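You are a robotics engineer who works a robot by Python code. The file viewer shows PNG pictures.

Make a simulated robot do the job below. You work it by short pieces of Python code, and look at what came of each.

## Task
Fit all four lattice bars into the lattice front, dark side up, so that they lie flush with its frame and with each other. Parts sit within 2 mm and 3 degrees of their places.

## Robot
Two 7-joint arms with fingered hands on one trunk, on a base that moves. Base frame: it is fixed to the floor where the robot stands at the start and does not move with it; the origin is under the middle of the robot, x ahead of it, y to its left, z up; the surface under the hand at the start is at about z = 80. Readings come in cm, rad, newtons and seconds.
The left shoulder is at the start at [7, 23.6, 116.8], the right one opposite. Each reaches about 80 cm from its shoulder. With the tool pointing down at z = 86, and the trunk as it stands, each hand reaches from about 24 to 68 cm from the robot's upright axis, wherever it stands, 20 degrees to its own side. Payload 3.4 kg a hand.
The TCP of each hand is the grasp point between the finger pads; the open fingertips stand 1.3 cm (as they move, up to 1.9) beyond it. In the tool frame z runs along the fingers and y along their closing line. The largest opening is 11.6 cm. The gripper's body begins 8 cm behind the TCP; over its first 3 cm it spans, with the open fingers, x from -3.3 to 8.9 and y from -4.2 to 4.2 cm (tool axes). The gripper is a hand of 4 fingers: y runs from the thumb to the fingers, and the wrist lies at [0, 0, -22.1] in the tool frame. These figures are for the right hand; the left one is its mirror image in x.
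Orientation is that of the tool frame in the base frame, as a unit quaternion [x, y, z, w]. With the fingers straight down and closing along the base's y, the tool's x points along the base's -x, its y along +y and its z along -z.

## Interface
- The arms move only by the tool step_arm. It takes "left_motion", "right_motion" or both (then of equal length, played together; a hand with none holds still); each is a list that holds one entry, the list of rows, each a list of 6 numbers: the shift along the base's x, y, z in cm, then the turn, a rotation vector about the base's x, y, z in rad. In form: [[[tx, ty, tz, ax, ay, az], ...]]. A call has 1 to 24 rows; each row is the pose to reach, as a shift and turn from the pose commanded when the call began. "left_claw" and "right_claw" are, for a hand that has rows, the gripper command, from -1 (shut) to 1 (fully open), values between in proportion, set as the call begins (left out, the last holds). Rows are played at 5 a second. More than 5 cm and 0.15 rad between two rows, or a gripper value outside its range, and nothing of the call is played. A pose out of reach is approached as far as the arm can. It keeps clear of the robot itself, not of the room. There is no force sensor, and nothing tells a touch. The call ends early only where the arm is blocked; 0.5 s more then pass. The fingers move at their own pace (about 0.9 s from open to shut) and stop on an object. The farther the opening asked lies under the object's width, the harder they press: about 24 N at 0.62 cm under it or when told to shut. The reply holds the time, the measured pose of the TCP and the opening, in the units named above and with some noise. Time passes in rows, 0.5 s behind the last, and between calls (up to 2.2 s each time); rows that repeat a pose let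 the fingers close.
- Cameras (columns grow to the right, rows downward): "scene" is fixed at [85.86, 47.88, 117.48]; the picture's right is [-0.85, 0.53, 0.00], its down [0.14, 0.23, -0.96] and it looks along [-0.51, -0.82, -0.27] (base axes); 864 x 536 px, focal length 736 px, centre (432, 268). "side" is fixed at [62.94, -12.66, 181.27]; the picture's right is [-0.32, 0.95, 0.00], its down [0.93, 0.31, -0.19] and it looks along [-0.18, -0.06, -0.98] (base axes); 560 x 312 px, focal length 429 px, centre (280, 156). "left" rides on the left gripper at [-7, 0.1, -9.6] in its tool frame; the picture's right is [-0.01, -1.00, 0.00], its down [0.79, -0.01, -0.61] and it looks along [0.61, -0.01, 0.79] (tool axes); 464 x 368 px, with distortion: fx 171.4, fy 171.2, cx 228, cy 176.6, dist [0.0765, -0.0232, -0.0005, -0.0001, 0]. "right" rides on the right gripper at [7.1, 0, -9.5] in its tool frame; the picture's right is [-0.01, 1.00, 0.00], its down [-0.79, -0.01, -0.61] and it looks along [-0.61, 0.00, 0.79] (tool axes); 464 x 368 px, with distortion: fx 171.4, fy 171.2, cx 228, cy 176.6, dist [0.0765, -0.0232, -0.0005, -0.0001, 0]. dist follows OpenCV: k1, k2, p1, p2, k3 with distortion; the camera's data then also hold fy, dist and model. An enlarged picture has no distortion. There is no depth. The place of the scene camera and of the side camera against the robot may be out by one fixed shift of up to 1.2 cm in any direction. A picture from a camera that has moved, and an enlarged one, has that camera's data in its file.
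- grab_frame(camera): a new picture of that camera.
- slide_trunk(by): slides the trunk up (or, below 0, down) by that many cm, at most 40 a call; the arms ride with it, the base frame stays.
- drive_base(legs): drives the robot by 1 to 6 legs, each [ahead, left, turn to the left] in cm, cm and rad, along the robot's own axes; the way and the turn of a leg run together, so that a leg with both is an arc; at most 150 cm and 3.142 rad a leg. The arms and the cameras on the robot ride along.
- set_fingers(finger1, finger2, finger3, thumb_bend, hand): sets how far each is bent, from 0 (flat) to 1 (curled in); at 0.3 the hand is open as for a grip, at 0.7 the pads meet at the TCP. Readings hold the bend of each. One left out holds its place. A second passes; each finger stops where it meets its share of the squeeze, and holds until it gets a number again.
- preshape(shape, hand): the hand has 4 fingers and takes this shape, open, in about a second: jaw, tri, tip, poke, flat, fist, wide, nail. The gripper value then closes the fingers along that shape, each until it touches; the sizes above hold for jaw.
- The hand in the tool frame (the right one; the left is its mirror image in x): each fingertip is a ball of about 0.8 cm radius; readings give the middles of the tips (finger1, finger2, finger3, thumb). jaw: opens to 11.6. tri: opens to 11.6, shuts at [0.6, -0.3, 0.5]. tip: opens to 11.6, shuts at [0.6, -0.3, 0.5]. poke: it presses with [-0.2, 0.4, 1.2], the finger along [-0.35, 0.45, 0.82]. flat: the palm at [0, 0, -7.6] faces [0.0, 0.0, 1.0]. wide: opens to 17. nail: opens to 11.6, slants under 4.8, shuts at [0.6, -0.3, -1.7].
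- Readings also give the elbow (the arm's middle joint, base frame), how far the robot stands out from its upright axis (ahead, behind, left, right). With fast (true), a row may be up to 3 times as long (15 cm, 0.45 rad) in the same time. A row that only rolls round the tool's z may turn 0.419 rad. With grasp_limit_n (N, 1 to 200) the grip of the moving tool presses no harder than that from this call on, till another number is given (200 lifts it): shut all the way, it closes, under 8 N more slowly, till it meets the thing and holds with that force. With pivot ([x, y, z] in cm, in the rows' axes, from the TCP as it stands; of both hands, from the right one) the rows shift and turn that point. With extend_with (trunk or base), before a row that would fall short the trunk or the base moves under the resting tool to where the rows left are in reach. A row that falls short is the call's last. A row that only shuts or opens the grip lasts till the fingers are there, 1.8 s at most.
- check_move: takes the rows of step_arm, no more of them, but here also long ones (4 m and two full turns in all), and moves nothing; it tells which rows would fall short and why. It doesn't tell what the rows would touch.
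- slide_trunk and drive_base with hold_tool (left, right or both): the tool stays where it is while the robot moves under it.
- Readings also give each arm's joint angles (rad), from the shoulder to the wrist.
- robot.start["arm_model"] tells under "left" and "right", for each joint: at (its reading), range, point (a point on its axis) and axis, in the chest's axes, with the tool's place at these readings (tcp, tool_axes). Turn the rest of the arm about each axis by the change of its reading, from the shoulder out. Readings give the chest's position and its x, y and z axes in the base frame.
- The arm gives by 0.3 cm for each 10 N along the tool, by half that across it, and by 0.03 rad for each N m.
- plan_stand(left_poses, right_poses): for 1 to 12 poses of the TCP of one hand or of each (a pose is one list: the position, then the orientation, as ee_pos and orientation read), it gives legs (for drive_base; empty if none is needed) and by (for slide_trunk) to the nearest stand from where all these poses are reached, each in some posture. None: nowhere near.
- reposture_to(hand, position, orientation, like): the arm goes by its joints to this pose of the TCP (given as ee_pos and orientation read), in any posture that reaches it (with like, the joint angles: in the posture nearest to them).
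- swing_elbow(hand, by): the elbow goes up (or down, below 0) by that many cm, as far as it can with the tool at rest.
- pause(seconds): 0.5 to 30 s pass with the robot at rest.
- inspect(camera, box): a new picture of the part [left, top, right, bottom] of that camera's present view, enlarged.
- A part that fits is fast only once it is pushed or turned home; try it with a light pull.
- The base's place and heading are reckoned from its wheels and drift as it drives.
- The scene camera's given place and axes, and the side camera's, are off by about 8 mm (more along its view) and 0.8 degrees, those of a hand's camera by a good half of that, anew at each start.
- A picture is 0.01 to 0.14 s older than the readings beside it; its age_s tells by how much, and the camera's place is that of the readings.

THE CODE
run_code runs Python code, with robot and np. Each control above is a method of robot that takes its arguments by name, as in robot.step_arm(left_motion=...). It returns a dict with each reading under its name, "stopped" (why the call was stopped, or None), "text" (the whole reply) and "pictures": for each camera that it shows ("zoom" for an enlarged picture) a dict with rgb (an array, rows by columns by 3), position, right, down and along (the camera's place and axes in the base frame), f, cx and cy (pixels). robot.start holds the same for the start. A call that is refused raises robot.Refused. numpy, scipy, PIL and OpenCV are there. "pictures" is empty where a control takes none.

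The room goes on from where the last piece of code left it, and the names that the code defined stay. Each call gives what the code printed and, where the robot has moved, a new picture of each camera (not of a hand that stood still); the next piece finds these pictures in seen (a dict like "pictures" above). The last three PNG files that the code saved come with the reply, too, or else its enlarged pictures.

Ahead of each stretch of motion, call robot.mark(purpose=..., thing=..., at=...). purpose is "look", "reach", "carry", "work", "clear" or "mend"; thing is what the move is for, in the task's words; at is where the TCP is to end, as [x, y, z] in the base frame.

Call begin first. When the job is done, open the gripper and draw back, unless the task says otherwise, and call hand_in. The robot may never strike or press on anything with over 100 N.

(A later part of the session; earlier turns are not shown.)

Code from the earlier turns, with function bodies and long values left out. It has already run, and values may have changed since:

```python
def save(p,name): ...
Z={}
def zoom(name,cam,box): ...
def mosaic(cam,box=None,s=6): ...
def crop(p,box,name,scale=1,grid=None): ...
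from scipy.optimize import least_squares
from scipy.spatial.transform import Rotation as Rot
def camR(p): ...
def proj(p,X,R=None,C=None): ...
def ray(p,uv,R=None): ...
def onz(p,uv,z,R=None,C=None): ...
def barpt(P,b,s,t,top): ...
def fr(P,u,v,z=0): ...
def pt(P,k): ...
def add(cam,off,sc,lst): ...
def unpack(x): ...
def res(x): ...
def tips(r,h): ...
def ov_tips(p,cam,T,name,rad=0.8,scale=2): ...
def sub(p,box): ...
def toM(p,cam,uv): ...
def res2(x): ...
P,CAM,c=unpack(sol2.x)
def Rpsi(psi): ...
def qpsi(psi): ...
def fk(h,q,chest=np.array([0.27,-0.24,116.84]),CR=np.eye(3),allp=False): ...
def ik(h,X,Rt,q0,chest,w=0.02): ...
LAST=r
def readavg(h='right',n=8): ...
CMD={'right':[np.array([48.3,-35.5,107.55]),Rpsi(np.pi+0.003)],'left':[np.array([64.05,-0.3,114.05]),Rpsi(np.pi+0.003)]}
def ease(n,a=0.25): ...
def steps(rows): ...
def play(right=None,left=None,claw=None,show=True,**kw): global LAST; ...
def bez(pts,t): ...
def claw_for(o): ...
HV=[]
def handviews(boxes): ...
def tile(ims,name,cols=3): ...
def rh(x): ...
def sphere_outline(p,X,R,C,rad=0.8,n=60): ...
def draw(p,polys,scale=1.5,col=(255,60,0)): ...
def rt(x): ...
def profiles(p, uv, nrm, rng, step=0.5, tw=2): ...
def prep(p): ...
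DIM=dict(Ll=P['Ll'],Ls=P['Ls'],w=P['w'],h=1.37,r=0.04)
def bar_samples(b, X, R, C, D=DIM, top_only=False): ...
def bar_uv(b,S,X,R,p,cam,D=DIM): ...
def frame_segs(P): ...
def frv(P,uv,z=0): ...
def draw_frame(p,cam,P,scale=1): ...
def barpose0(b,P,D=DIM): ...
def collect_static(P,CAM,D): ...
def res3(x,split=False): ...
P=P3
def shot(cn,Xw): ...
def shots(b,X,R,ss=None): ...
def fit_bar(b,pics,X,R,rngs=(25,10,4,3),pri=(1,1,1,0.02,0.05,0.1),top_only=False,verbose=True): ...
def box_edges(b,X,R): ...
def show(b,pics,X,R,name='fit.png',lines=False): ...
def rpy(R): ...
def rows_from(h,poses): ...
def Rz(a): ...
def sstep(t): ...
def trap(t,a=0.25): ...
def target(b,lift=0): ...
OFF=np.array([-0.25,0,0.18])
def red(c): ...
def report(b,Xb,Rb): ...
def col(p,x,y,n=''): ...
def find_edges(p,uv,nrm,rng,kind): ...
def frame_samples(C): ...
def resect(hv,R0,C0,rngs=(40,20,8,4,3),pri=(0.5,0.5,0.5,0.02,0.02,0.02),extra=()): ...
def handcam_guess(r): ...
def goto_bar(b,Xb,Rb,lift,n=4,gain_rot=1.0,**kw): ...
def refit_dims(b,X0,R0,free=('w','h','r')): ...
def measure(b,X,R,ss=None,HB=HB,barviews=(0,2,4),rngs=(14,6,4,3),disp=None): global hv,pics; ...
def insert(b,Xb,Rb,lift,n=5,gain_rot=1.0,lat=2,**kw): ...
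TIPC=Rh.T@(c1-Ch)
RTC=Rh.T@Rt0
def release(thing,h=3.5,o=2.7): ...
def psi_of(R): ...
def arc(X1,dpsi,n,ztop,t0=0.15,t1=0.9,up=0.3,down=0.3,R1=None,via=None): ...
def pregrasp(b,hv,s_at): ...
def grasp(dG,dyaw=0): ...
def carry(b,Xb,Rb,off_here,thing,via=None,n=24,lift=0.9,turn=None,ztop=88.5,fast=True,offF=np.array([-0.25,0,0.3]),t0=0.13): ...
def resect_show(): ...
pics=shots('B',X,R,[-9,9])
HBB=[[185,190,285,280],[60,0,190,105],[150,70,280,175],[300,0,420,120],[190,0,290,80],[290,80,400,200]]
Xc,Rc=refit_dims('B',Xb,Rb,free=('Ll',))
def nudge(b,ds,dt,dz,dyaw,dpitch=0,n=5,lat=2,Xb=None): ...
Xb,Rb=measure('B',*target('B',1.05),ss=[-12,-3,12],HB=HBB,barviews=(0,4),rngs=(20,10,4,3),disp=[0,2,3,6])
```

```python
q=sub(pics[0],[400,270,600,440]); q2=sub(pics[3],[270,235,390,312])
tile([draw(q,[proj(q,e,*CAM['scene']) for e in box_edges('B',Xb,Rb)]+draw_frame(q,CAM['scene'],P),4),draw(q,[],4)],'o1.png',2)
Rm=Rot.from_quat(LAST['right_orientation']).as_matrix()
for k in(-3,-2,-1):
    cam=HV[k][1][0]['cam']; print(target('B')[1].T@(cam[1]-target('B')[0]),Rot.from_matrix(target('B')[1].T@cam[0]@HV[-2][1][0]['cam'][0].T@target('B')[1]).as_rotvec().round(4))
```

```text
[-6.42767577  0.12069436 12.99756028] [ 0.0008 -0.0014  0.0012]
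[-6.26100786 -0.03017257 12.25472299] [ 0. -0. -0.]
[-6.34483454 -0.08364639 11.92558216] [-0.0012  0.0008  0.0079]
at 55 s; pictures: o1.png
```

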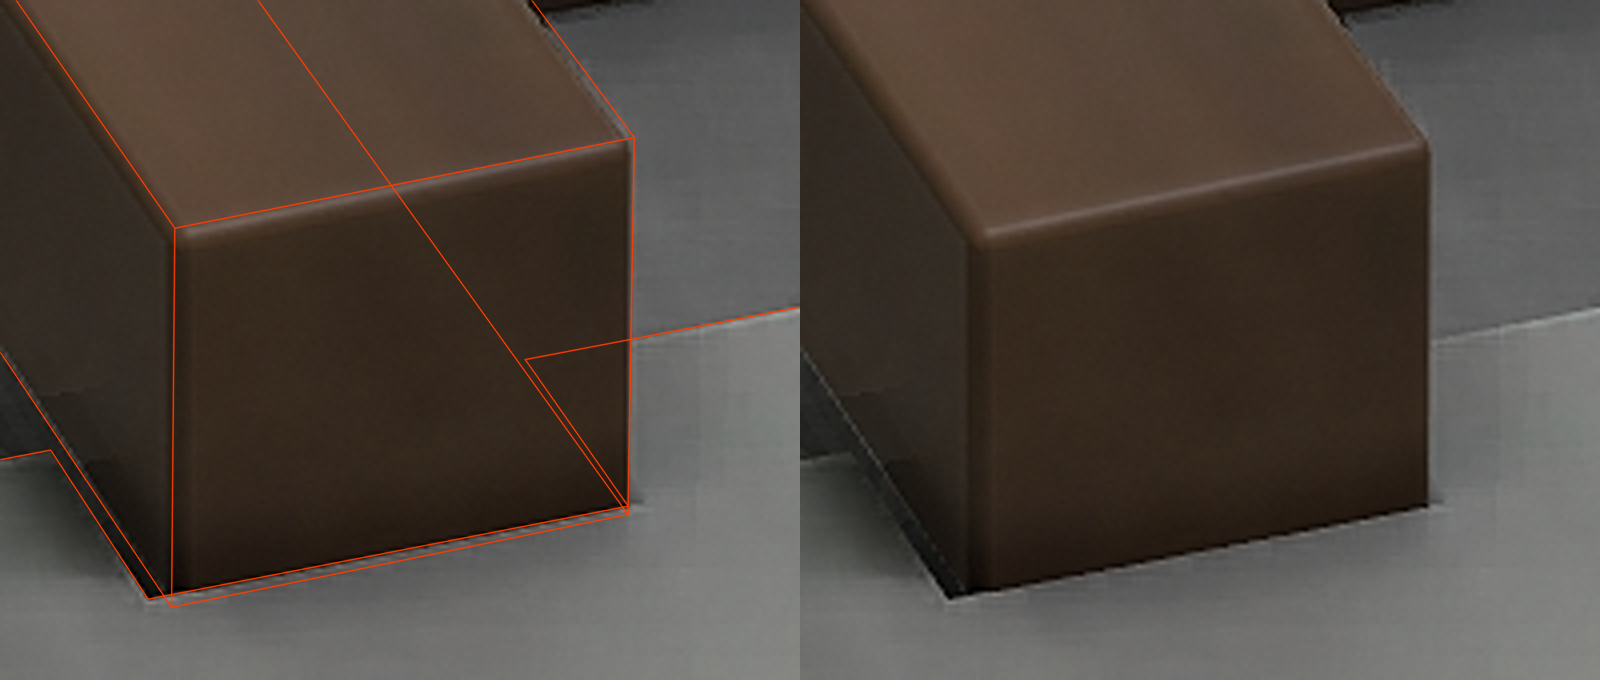

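```python
r=nudge('B',0.06,0.05,-0.15,-0.002,-0.004,n=4,lat=3,Xb=Xb)
Xb,Rb=measure('B',*target('B',0.95),ss=[-12,-3,12],HB=HBB,barviews=(0,4),rngs=(25,10,4,3),disp=[0,6])
```

```text
t 56.0 stopped None pos [51.84 -3.84 84.1 ] err [-0.04  0.13  0.02] [-0.0007  0.0035 -0.0013] w 1.26
 tips [[1.88, 1.35, 0.4], [-1.88, 1.22, 0.37], [-1.89, -1.28, 0.42], [1.86, -1.24, 0.36]] q [1.122, 0.497, -1.489, 2.021, -1.981, 1.623, -1.403] elbow [47.33, -33.74, 106.1] chest [17.14, 0.18, 116.75]
  []
resect n [33, 21, 33, 29] med 0.09 sd [0.0158 0.0051 0.0023 0.0003 0.0009 0.0004] moved [-0.032 -0.012  0.023  0.002 -0.    -0.001]
n [27, 28, 21, 32, 8, 34] med res px 0.10 sd [0.0046 0.0032 0.0039 0.0063 0.0003 0.0002] moved [-0.027  0.038 -0.05   0.003 -0.01   0.   ]
centre off (s,t,z) cm [-0.027  0.038  0.9  ] roll,pitch,yaw [ 0.0026 -0.0103  0.0004]
  end -1 [-0.026  0.033  0.756]
  end 1 [-0.028  0.044  1.044]
at 56 s; pictures: scene, side, fit.png
```

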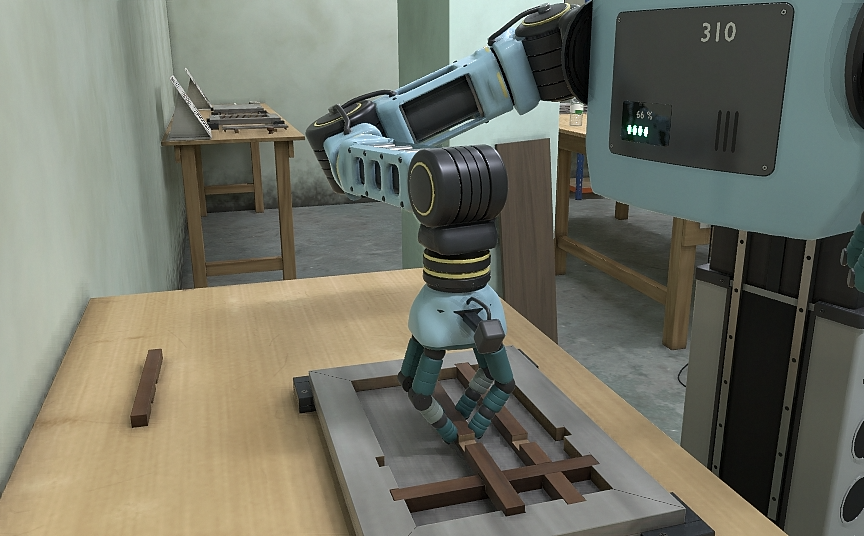

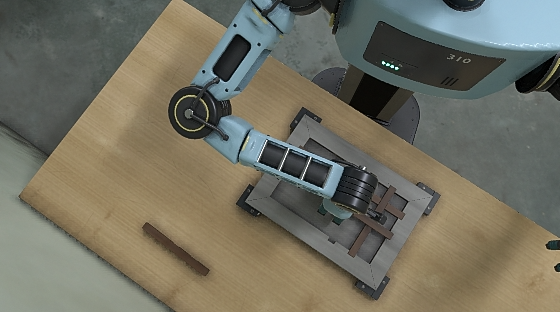

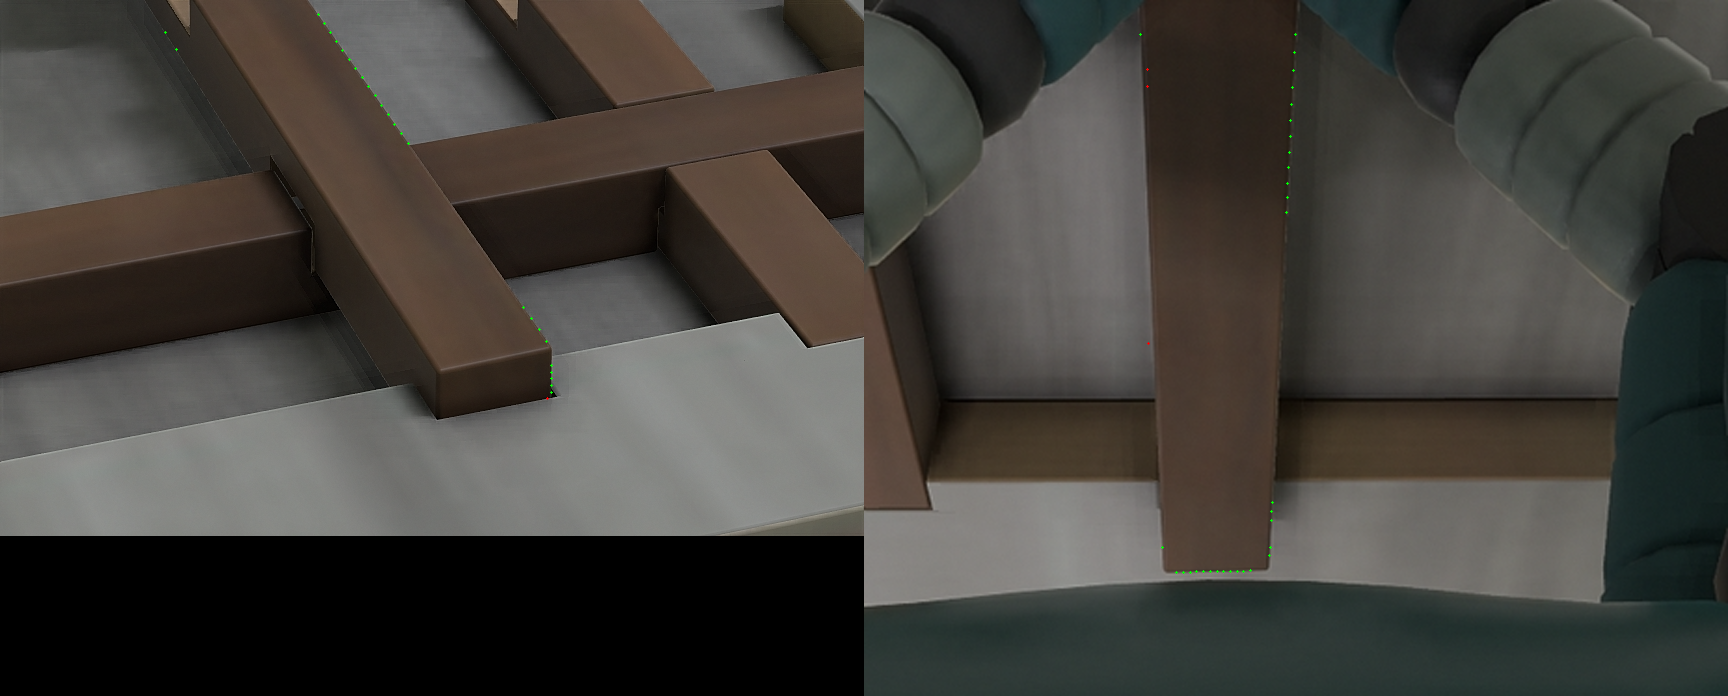

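```python
r=nudge('B',0.02,-0.025,-0.98,0.0,0.005,n=5,lat=2,Xb=Xb)
Xb,Rb=measure('B',*target('B',0.0),ss=[-12,-3,12],HB=HBB,barviews=(0,4),rngs=(20,10,4,3),disp=[0,6])
```

```text
t 57.3 stopped None pos [51.71 -3.88 83.17] err [-0.14  0.1   0.07] [ 0.0038 -0.0006  0.0031] w 1.26
 tips [[1.88, 1.35, 0.4], [-1.88, 1.22, 0.37], [-1.89, -1.28, 0.42], [1.86, -1.24, 0.36]] q [1.108, 0.504, -1.504, 2.021, -2.005, 1.599, -1.408] elbow [46.89, -33.96, 105.52] chest [17.18, 0.17, 116.75]
  []
resect n [36, 6, 26, 30] med 0.08 sd [0.0182 0.0053 0.0137 0.0006 0.0009 0.0004] moved [-0.045  0.014  0.145  0.004 -0.    -0.001]
n [20, 20, 23, 35, 8, 24] med res px 0.09 sd [0.006  0.005  0.0073 0.0066 0.0007 0.0004] moved [-0.039 -0.017  0.036 -0.    -0.003  0.002]
centre off (s,t,z) cm [-0.039 -0.017  0.036] roll,pitch,yaw [-0.0005 -0.0028  0.0019]
  end -1 [-0.039 -0.043 -0.003]
  end 1 [-0.039  0.01   0.076]
at 57 s; pictures: scene, right, side, fit.png
```

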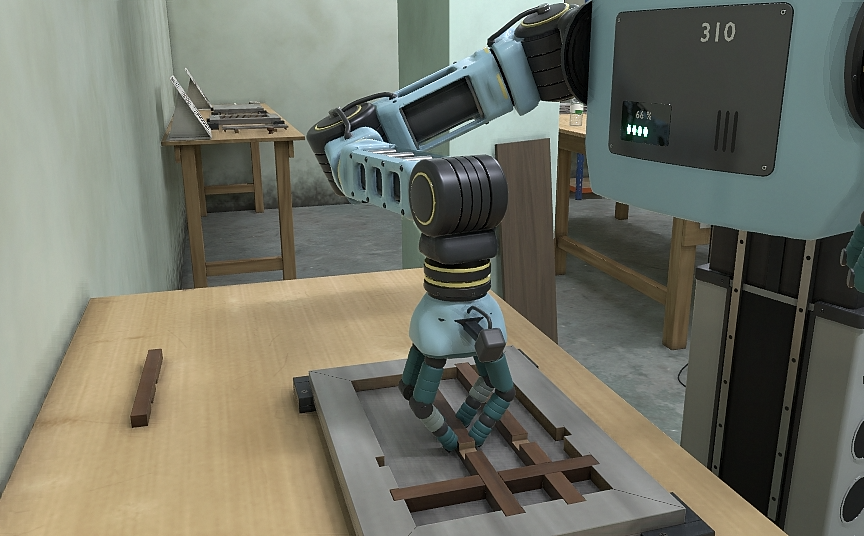

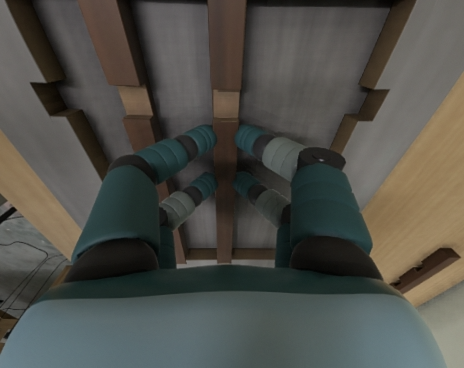

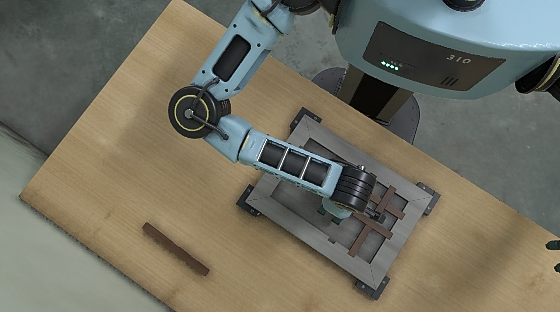

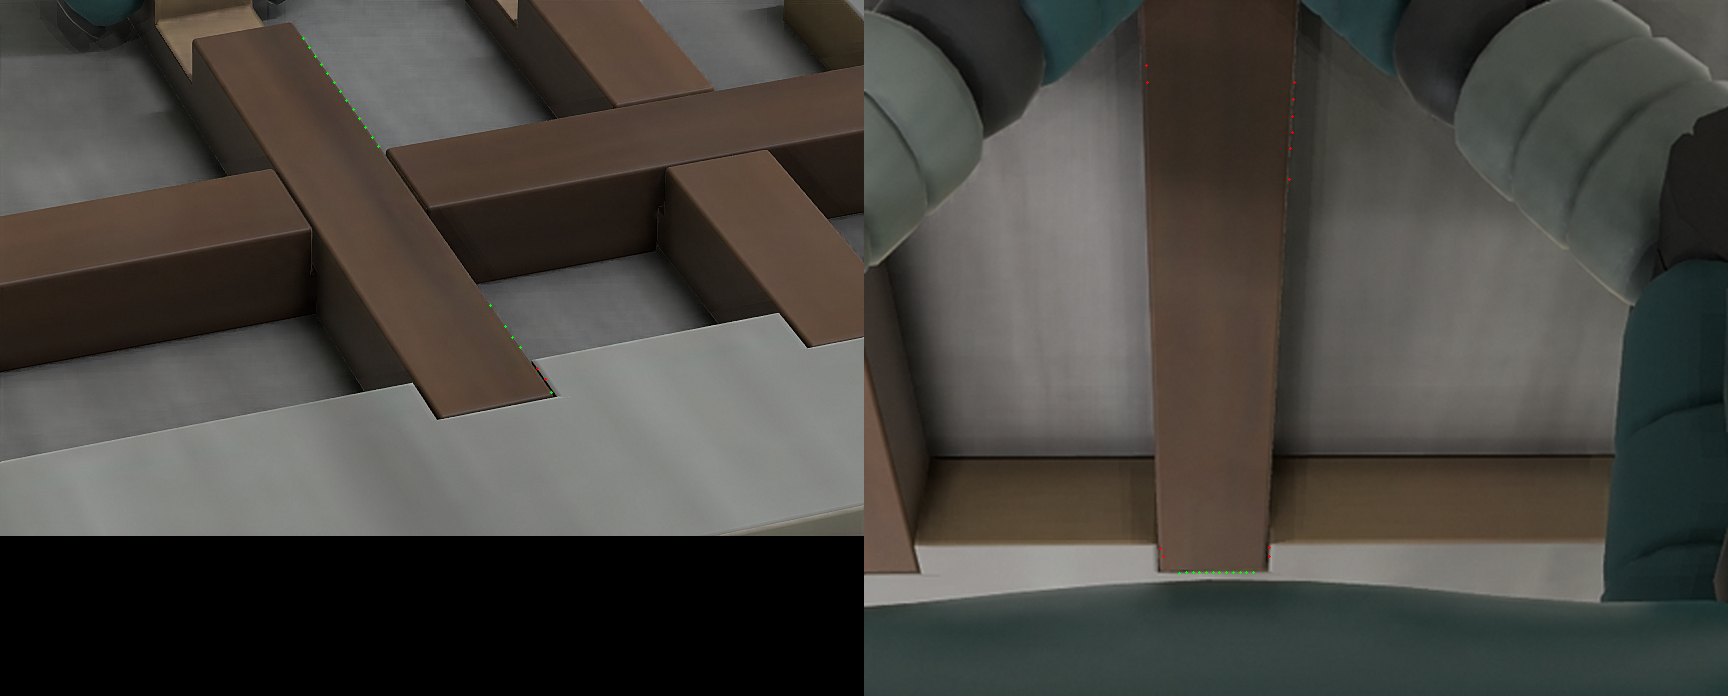

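```python
r=release("long lattice bar with one top and one under notch")
dD=np.array([np.cos(P['Dth']),np.sin(P['Dth']),0])
XD=np.array([P['Dx'],P['Dy'],0])-dD*0.6+[0.36,-0.1,81.47+2.0]
psD=P['Dth']-np.pi+0.01
dpsi=psD-psi_of(CMD['right'][1]); print(dpsi)
path=arc(XD,dpsi,20,88.5,t0=0.0,t1=0.92,up=0.25,down=0.4,R1=Rpsi(psD))
print(steps(rows_from('right',path)))
txt=robot.check_move(right_motion=[rows_from('right',path)])['text']; print(txt)
if txt.startswith('every row'):
    robot.mark(purpose="reach",thing="short lattice bar with two under notches",at=[float(XD[0]),float(XD[1]),81.47])
    r=play(right=path,fast=True)
    hv=handviews([[180,0,280,80],[170,70,290,166],[180,170,280,260]]); HV.append((LAST,hv))
    dG,yaw=pregrasp('D',hv,-0.6); print(dG)
    zoom('g1','scene',[75,330,219,419]); T1=tips(LAST,'right')+OFF; ov_tips(Z['g1'],'scene',T1,'o1.png',scale=1.5)
```

```text
t 59.6 stopped None pos [51.79 -3.87 86.63] err [-0.06  0.11  0.03] [0.0025 0.001  0.0031] w 2.83
 tips [[1.9, 2.27, 0.55], [-1.9, 2.25, 0.41], [-1.86, -2.11, 0.52], [1.81, -2.14, 0.4]] q [1.159, 0.504, -1.45, 2.061, -1.929, 1.662, -1.389] elbow [47.45, -34.13, 106.97] chest [17.15, 0.18, 116.75]
  []
-3.1972082724143043
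(np.float64(2.83), np.float64(0.232))
every row is in reach
right fingertips at the last pose, as now bent (base frame): [[71.0, -36.7, 83.0], [72.0, -33.1, 83.1], [76.2, -34.3, 83.0], [75.2, -38.0, 83.1]]
t 64.0 stopped None pos [ 73.61 -35.46  83.61] err [-0.06  0.14  0.14] [0.0008 0.0056 0.0031] w 2.83
 tips [[1.9, 2.27, 0.55], [-1.9, 2.25, 0.41], [-1.86, -2.11, 0.52], [1.81, -2.14, 0.4]] q [1.082, 0.78, -1.084, 1.114, -1.929, 1.532, 0.548] elbow [43.35, -40.63, 108.04] chest [17.16, 0.19, 116.94]
  []
n [6, 18, 33] med res px 0.06 sd [0.0687 0.0049 0.0702 0.0039 0.006  0.0005] moved [0.021 0.117 0.196 0.    0.    0.002]
tips along -0.54 across 0.04 above table 2.99; hand yaw - bar yaw 0.0135
[ 0.01661213 -0.06630688 -2.01290396]
g1 {'f': 4417.9, 'cx': 2142.0, 'cy': -371.0, 'rgb': (536, 864, 3)}
o1.png [557.8 142.8] 40.8
o1.png [542.5 213.1] 42.6
o1.png [295.5 245.9] 43.1
o1.png [316.  163.9] 41.4
at 64 s; pictures: scene, right, side, fit.png, g1.png, o1.png
```

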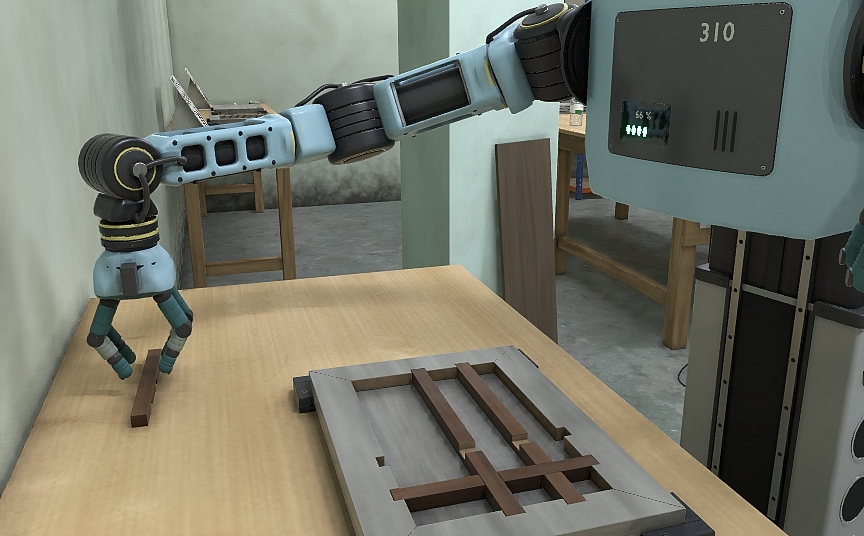

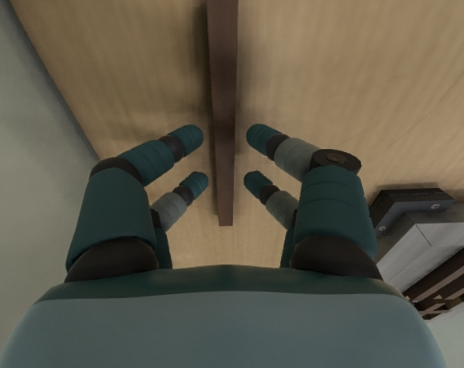

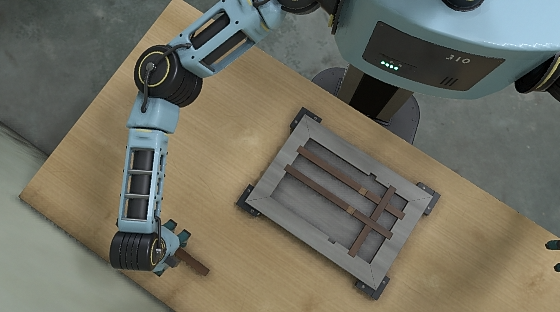

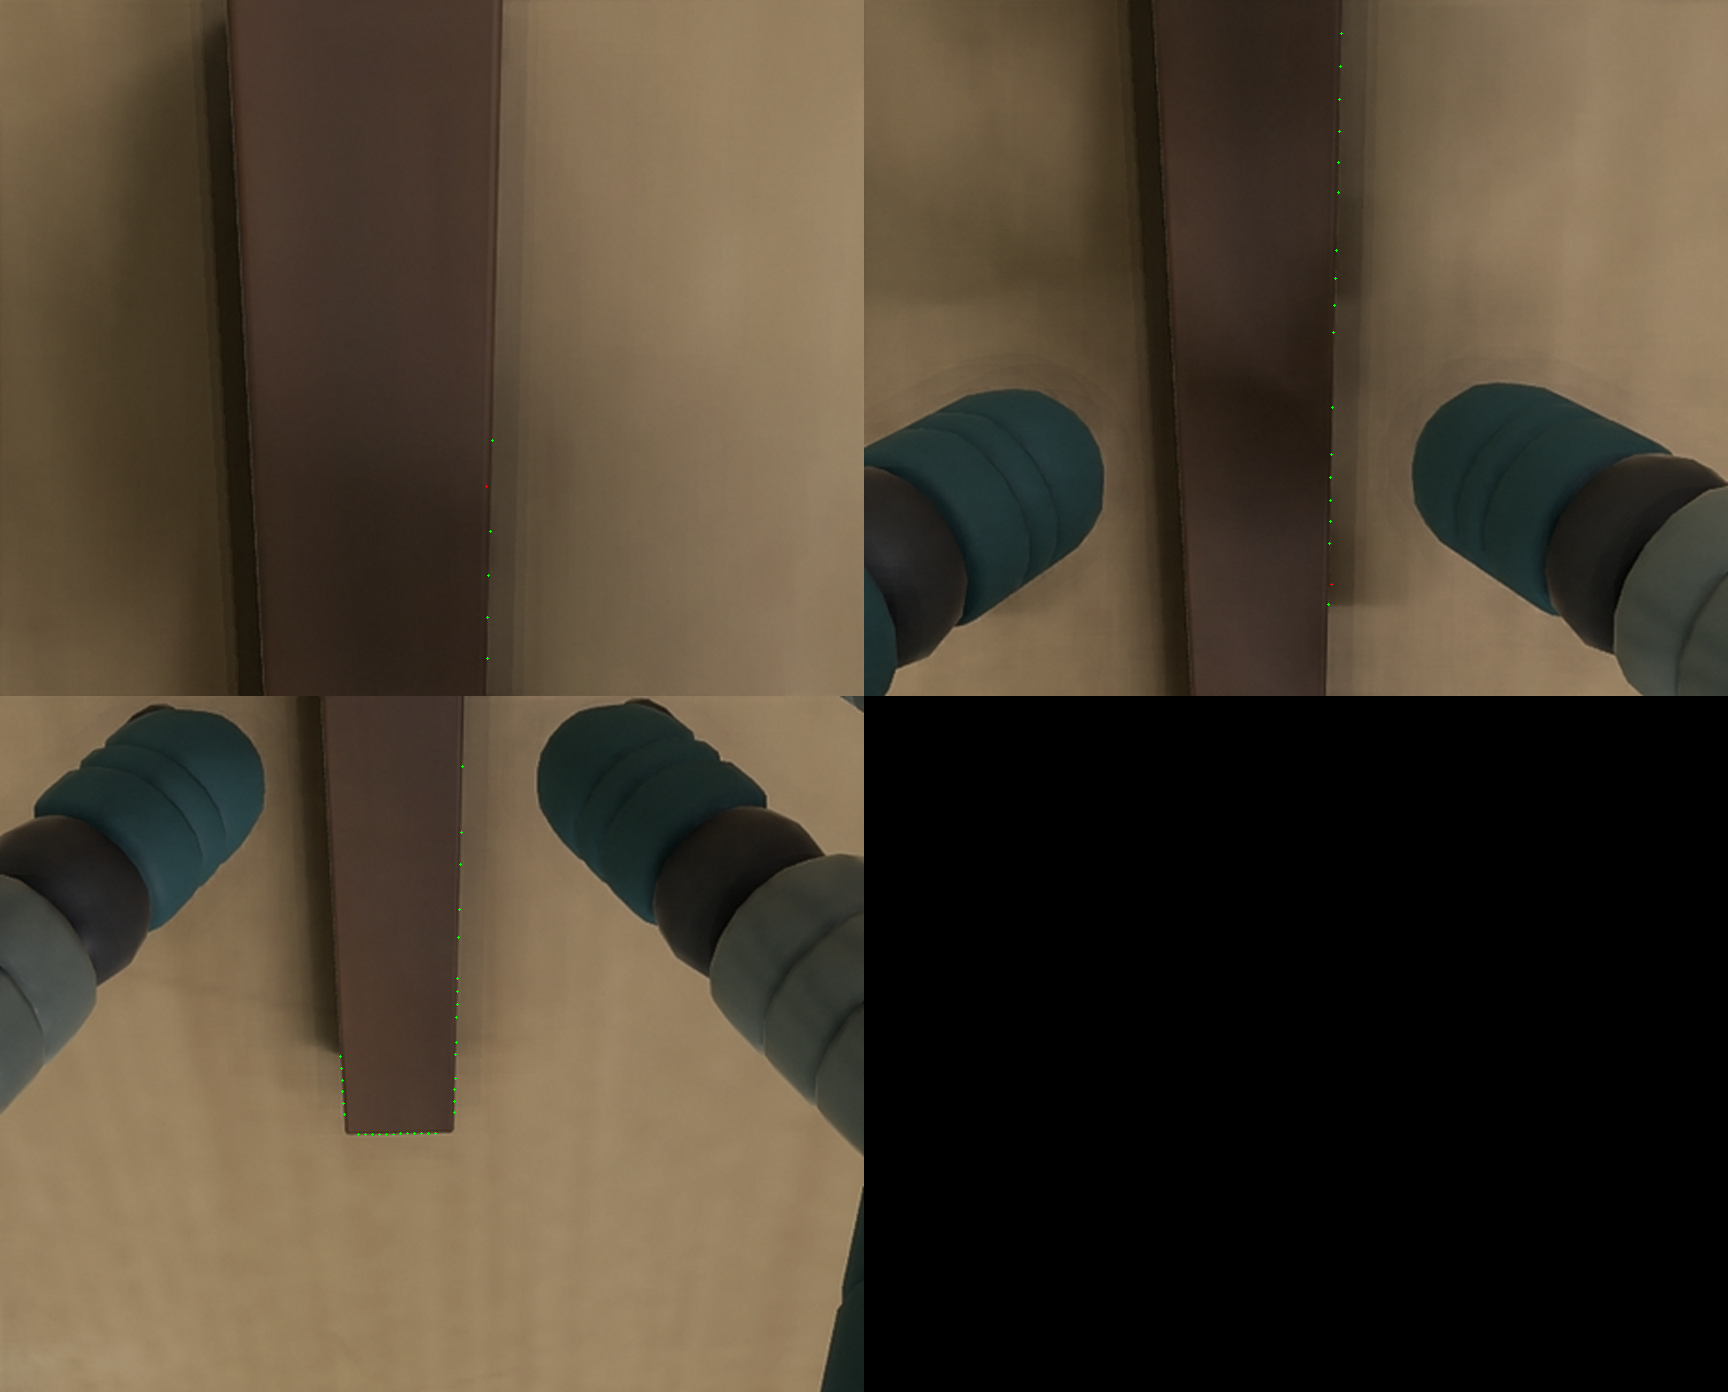

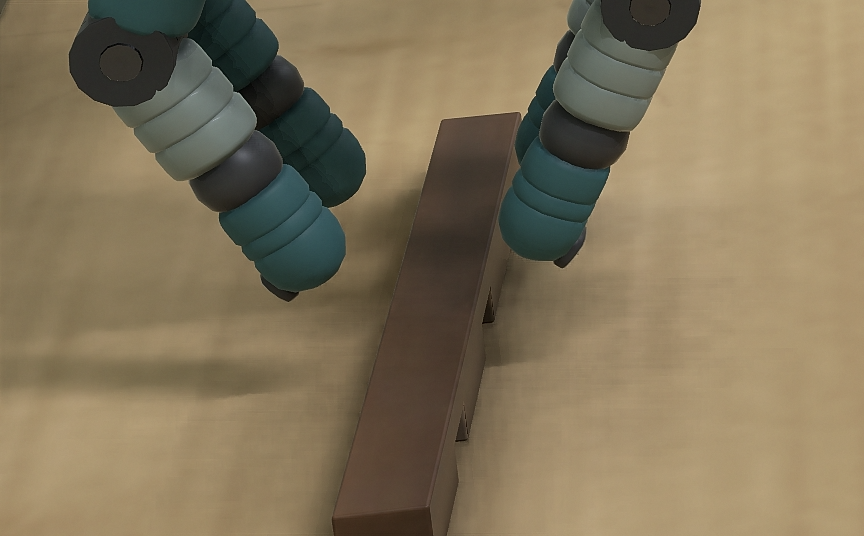

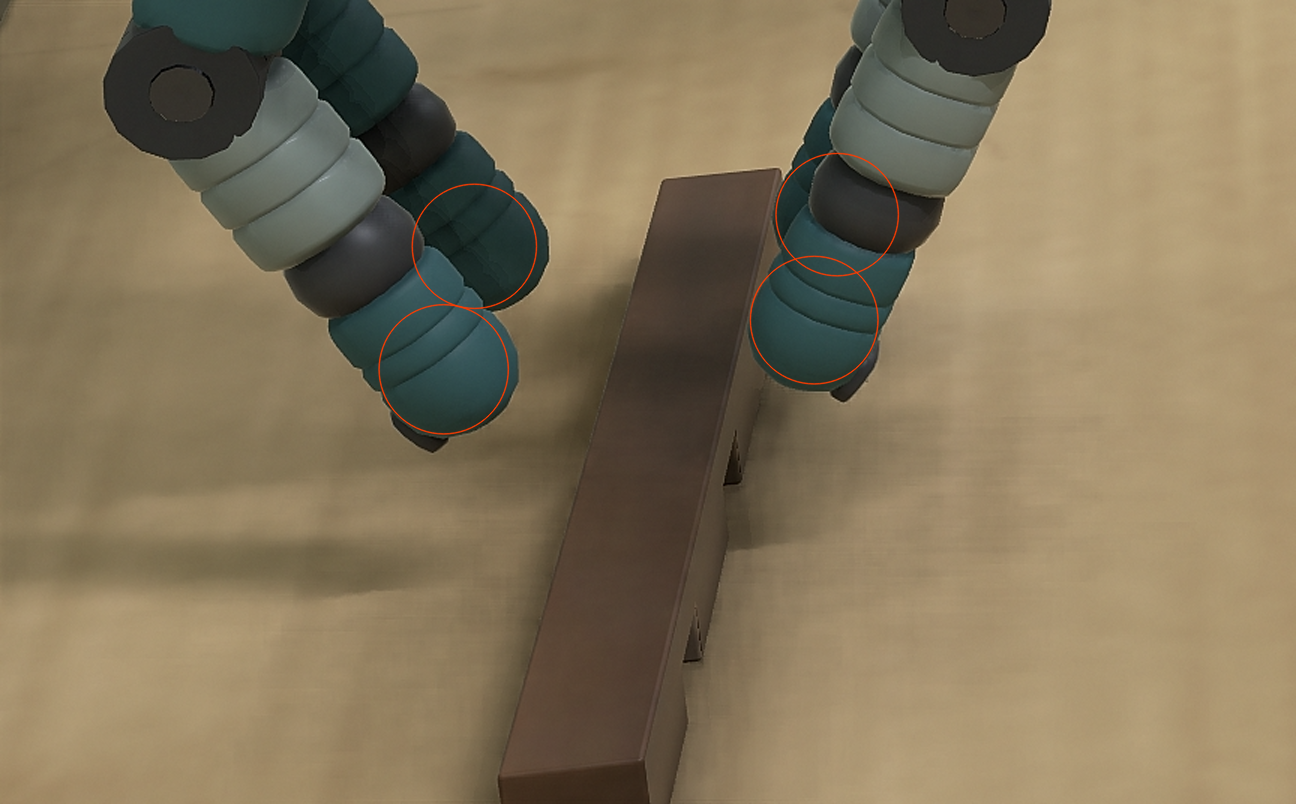

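```python
cam0=handcam_guess(LAST)
TC4=None
# the four tips in the hand camera's axes, from the first calibration
c0=tips(HV[1][0],'right'); 
E_=list(fit_bar.E); Xd,Rd=barpose0('D',P)
Rm=Rot.from_quat(LAST['right_orientation']).as_matrix()
tl=np.array([[1.9,2.17,0.52],[-1.9,2.17,0.52],[-1.9,-2.17,0.52],[1.9,-2.17,0.52]]); tl-=tl.mean(0)
TC4=TIPC+tl@RTC.T
SPD={2:[(510,335),(518,370),(507,405),(480,428),(450,435)],1:[(753,295),(749,325),(762,362),(790,385),(820,390)],3:[(540,215),(548,248),(538,282),(515,303),(497,310)],0:[(778,195),(773,220),(779,248)]}
left=[(0,(229.5,5)),(0,(247,350)),(0,(264,690)),(1,(1157-864,5)),(1,(1175-864,350)),(1,(1193-864,690))]
def f(x):
    R=Rot.from_rotvec(x[3:6]).as_matrix()@cam0[0]; C=cam0[1]+x[:3]; out=[]
    for p,cm,S_,uv,n in E_: out+=list(((bar_uv('D',S_,Xd,Rd,p,(R,C))[0]-uv)*n).sum(1)/0.7)
    for i,uv in left:
        a=bar_uv('D',np.array([[0,-1,1,0,-7.],[0,-1,1,0,3.]]),Xd,Rd,hv[i],(R,C))[0]; t=(a[1]-a[0])/np.linalg.norm(a[1]-a[0]); d=(np.array(uv)+.5)*464/864-a[0]
        out.append((d[0]*t[1]-d[1]*t[0])/0.7)
    T=C+TC4@R.T; Rs,Cs=CAM['scene']
    for i,l in SPD.items():
        for uv in l: out.append((np.linalg.norm(np.cross(T[i]-Cs,ray(Z['g1'],(np.array(uv)+.5)/1.5,Rs)))-x[6])/0.06)
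    return np.r_[out,x[3:6]/0.005,(x[6]-0.8)/0.05]
s=least_squares(f,np.r_[np.zeros(6),0.8],loss='soft_l1'); x=s.x; print(x.round(3),s.fun[-28:].round(1))
R=Rot.from_rotvec(x[3:6]).as_matrix()@cam0[0]; C=cam0[1]+x[:3]; T4=C+TC4@R.T
d=Rd.T@(T4.mean(0)-Xd); print('along %.2f across %.2f above table %.2f'%(d[0],d[1],d[2]+DIM['h']/2))
p=shot('side',T4.mean(0)+[0,3,0]); ov_tips(p,'side',T4,'o1.png',scale=2.5)
```

```text
[ 0.026 -0.217 -0.04  -0.002 -0.002 -0.002  0.804] [ 0.4 -0.5 -1.6  1.6  1.1  0.8  0.5  0.6  0.9  0.7  0.2  0.7 -0.5 -1.1
 -0.7 -0.3  0.5  0.1  0.2 -0.  -0.2 -1.1 -0.8  0.  -0.3 -0.3 -0.3  0.1]
along -0.73 across 0.03 above table 3.14
o1.png [203.1  53.6] 21.7
o1.png [284.5 114.1] 21.8
o1.png [212.1 213.2] 21.9
o1.png [130.4 151.8] 21.8
at 64 s; pictures: o1.png
```

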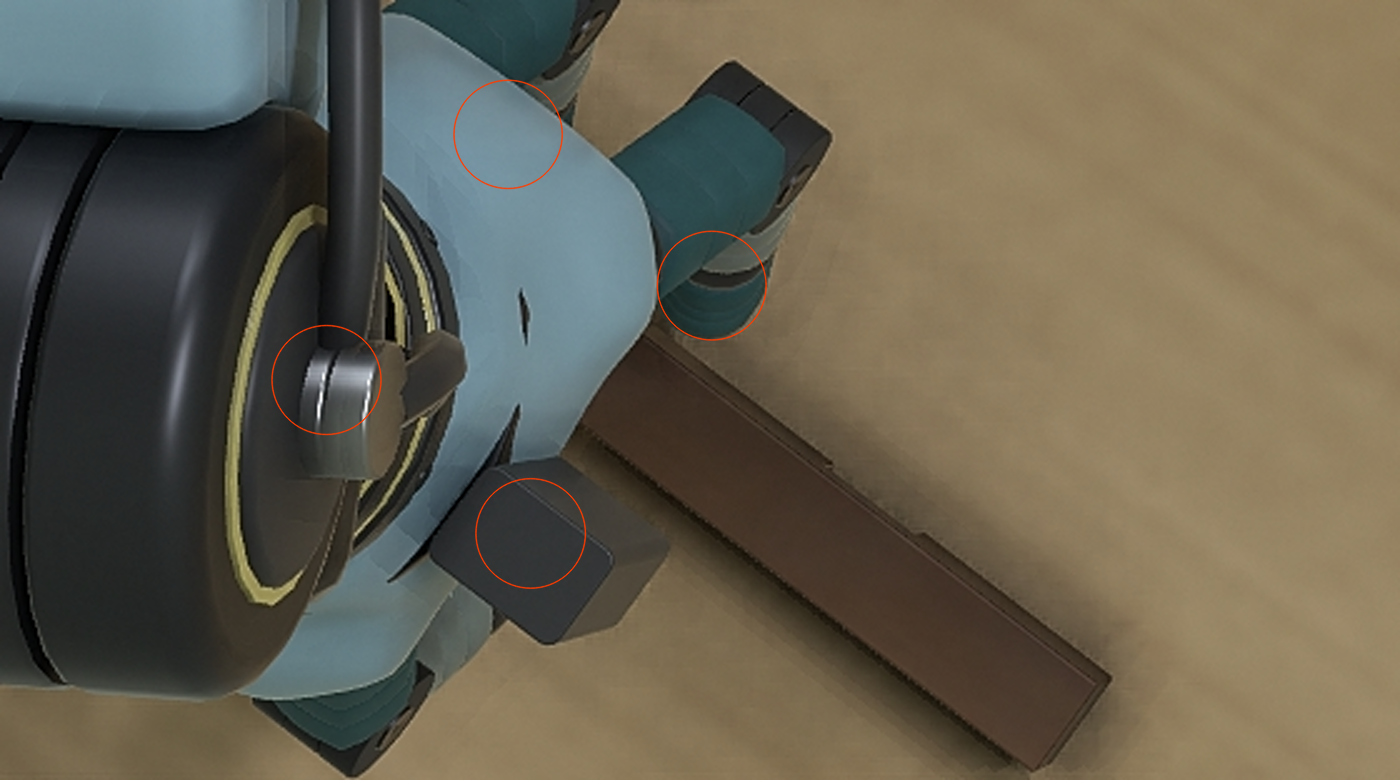

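```python
nD=np.array([-dD[1],dD[0],0])
r=grasp(dD*0.17-nD*0.02+[0,0,-2.09],0)
X,R=barpose0('D',P); pics=shots('D',X,R,[-4,5])
Xb,Rb=fit_bar('D',pics,X,R,rngs=(40,20,8,4,3),pri=(1,1,0.08,0.008,0.005,0.1)); print(Xb,rpy(Rb)); show('D',[pics[1],pics[3]],Xb,Rb,lines=True)
```

```text
t 65.2 stopped None pos [ 73.73 -35.29  81.4 ] err [-0.01  0.15  0.02] [0.0008 0.0056 0.0059] w 2.83
 tips [[1.9, 2.27, 0.55], [-1.9, 2.25, 0.41], [-1.86, -2.11, 0.52], [1.81, -2.14, 0.4]] q [1.059, 0.75, -1.096, 1.065, -1.939, 1.487, 0.532] elbow [43.21, -40.19, 107.33] chest [17.16, 0.19, 116.94]
  []
t 66.7 stopped None pos [ 73.71 -35.29  81.36] err [-0.03  0.15 -0.02] [0.002  0.004  0.0059] w 1.21
 tips [[1.95, 1.51, 0.37], [-1.88, 1.45, 0.42], [-1.89, -1.26, 0.44], [1.91, -1.21, 0.33]] q [1.058, 0.752, -1.096, 1.066, -1.939, 1.485, 0.532] elbow [43.21, -40.19, 107.33] chest [17.15, 0.19, 116.94]
  []
n [46, 36, 6, 39] med res px 0.24 sd [0.0048 0.0021 0.0037 0.0049 0.0003 0.0003] moved [-0.011  0.073  0.056 -0.007  0.004  0.008]
[ 73.41930488 -34.91446596  80.79585873] [-0.00702181  0.00355287  1.27932719]
at 67 s; pictures: scene, right, side, fit.png
```

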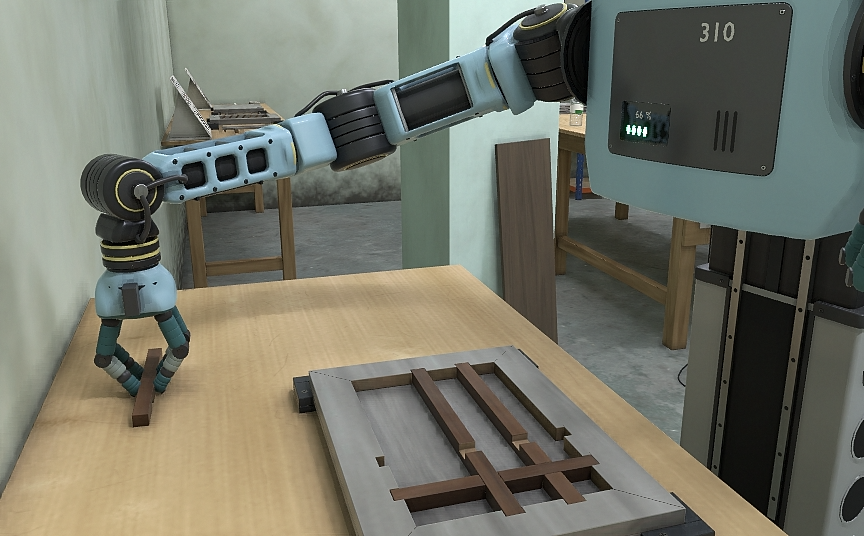

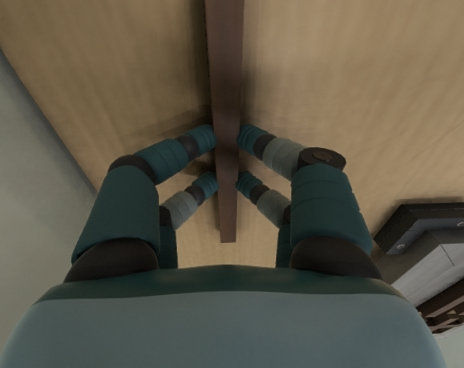

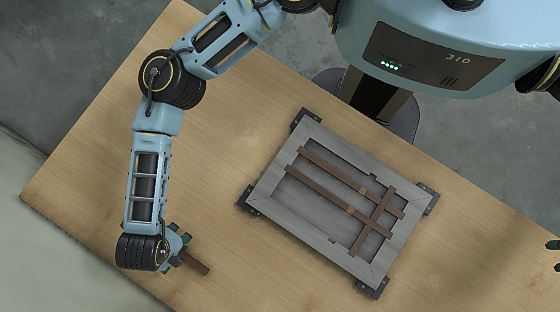

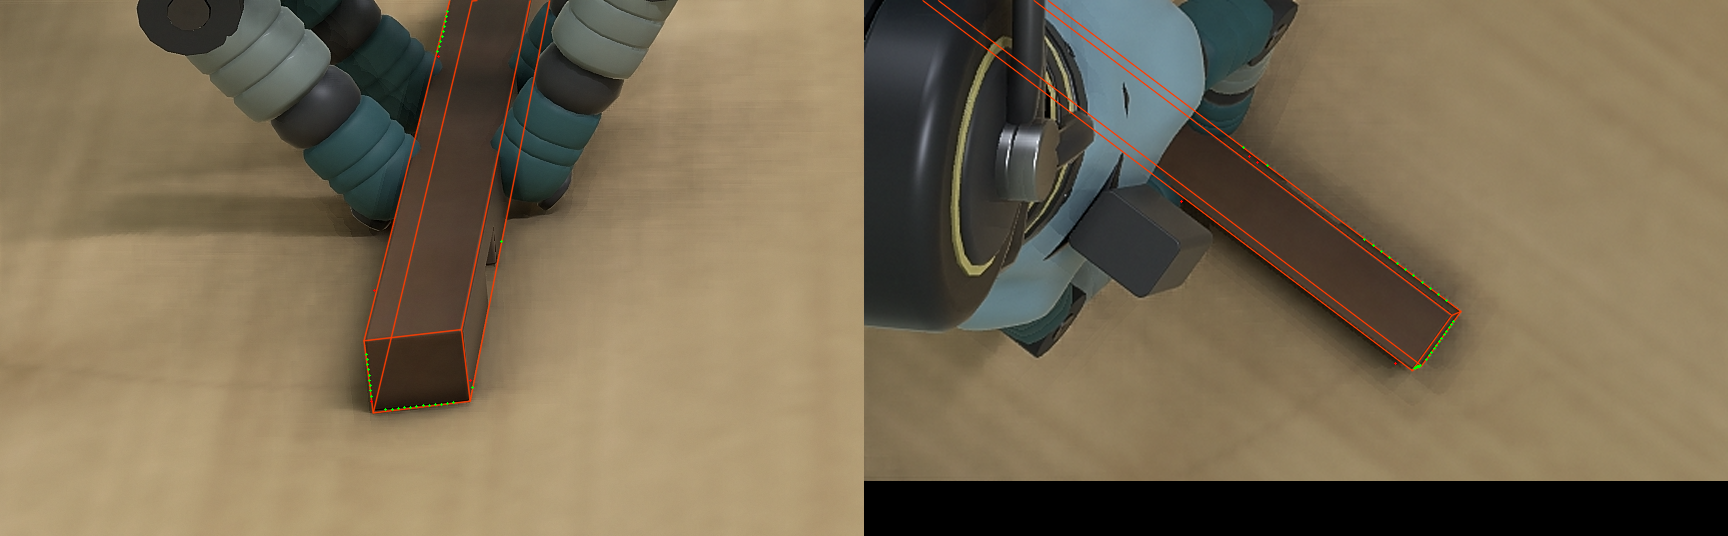

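```python
r=carry('D',Xb,Rb,np.array([-0.42,-0.02,0.2]),"short lattice bar with two under notches",n=20,fast=False,offF=np.array([-0.2,0.05,0.15]),t0=0.12)
HBD=[[180,190,280,270],[60,0,190,112],[180,0,290,88],[280,0,400,96],[370,150,464,250],[20,110,130,230]]
Xb,Rb=measure('D',*target('D',P['fd']+0.9),ss=[-6,6],HB=HBD,barviews=(0,2),rngs=(40,25,10,4,3),disp=[0,1,2,3])
p=shot('scene',Xb+Rb[:,0]*-0.6); save(p,'g1.png')
```

```text
[52.83016782 -0.25657175 85.38142046] 1.5984178182737188 (np.float64(3.5), np.float64(0.137))
every row is in reach
right fingertips at the last pose, as now bent (base frame): [[54.3, -2.0, 85.0], [50.6, -1.0, 85.0], [51.3, 1.5, 85.0], [54.9, 0.5, 85.1]]
t 71.1 stopped None pos [52.88 -0.2  85.45] err [0.05 0.06 0.07] [-0.0062 -0.0012  0.0054] w 1.21
 tips [[1.93, 1.34, 0.39], [-1.88, 1.45, 0.42], [-1.89, -1.26, 0.44], [1.84, -1.19, 0.41]] q [1.089, 0.351, -1.41, 1.913, -2.005, 1.707, 0.185] elbow [47.98, -30.1, 104.88] chest [17.25, 0.25, 116.73]
  []
resect n [26, 26, 13, 23, 32, 10] med 0.05 sd [0.0094 0.0105 0.0072 0.0004 0.0006 0.0001] moved [ 0.13   0.115 -0.008  0.001 -0.001  0.001]
n [55, 39, 7, 22, 23, 7] med res px 0.15 sd [0.0022 0.0026 0.0018 0.0028 0.0002 0.0003] moved [-0.09   0.035  0.097 -0.006  0.008  0.011]
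centre off (s,t,z) cm [-0.09   0.035  2.394] roll,pitch,yaw [-0.0061  0.008   0.0107]
  end -1 [-0.089 -0.062  2.467]
  end 1 [-0.091  0.132  2.321]
at 71 s; pictures: scene, right, side, fit.png, g1.png
```

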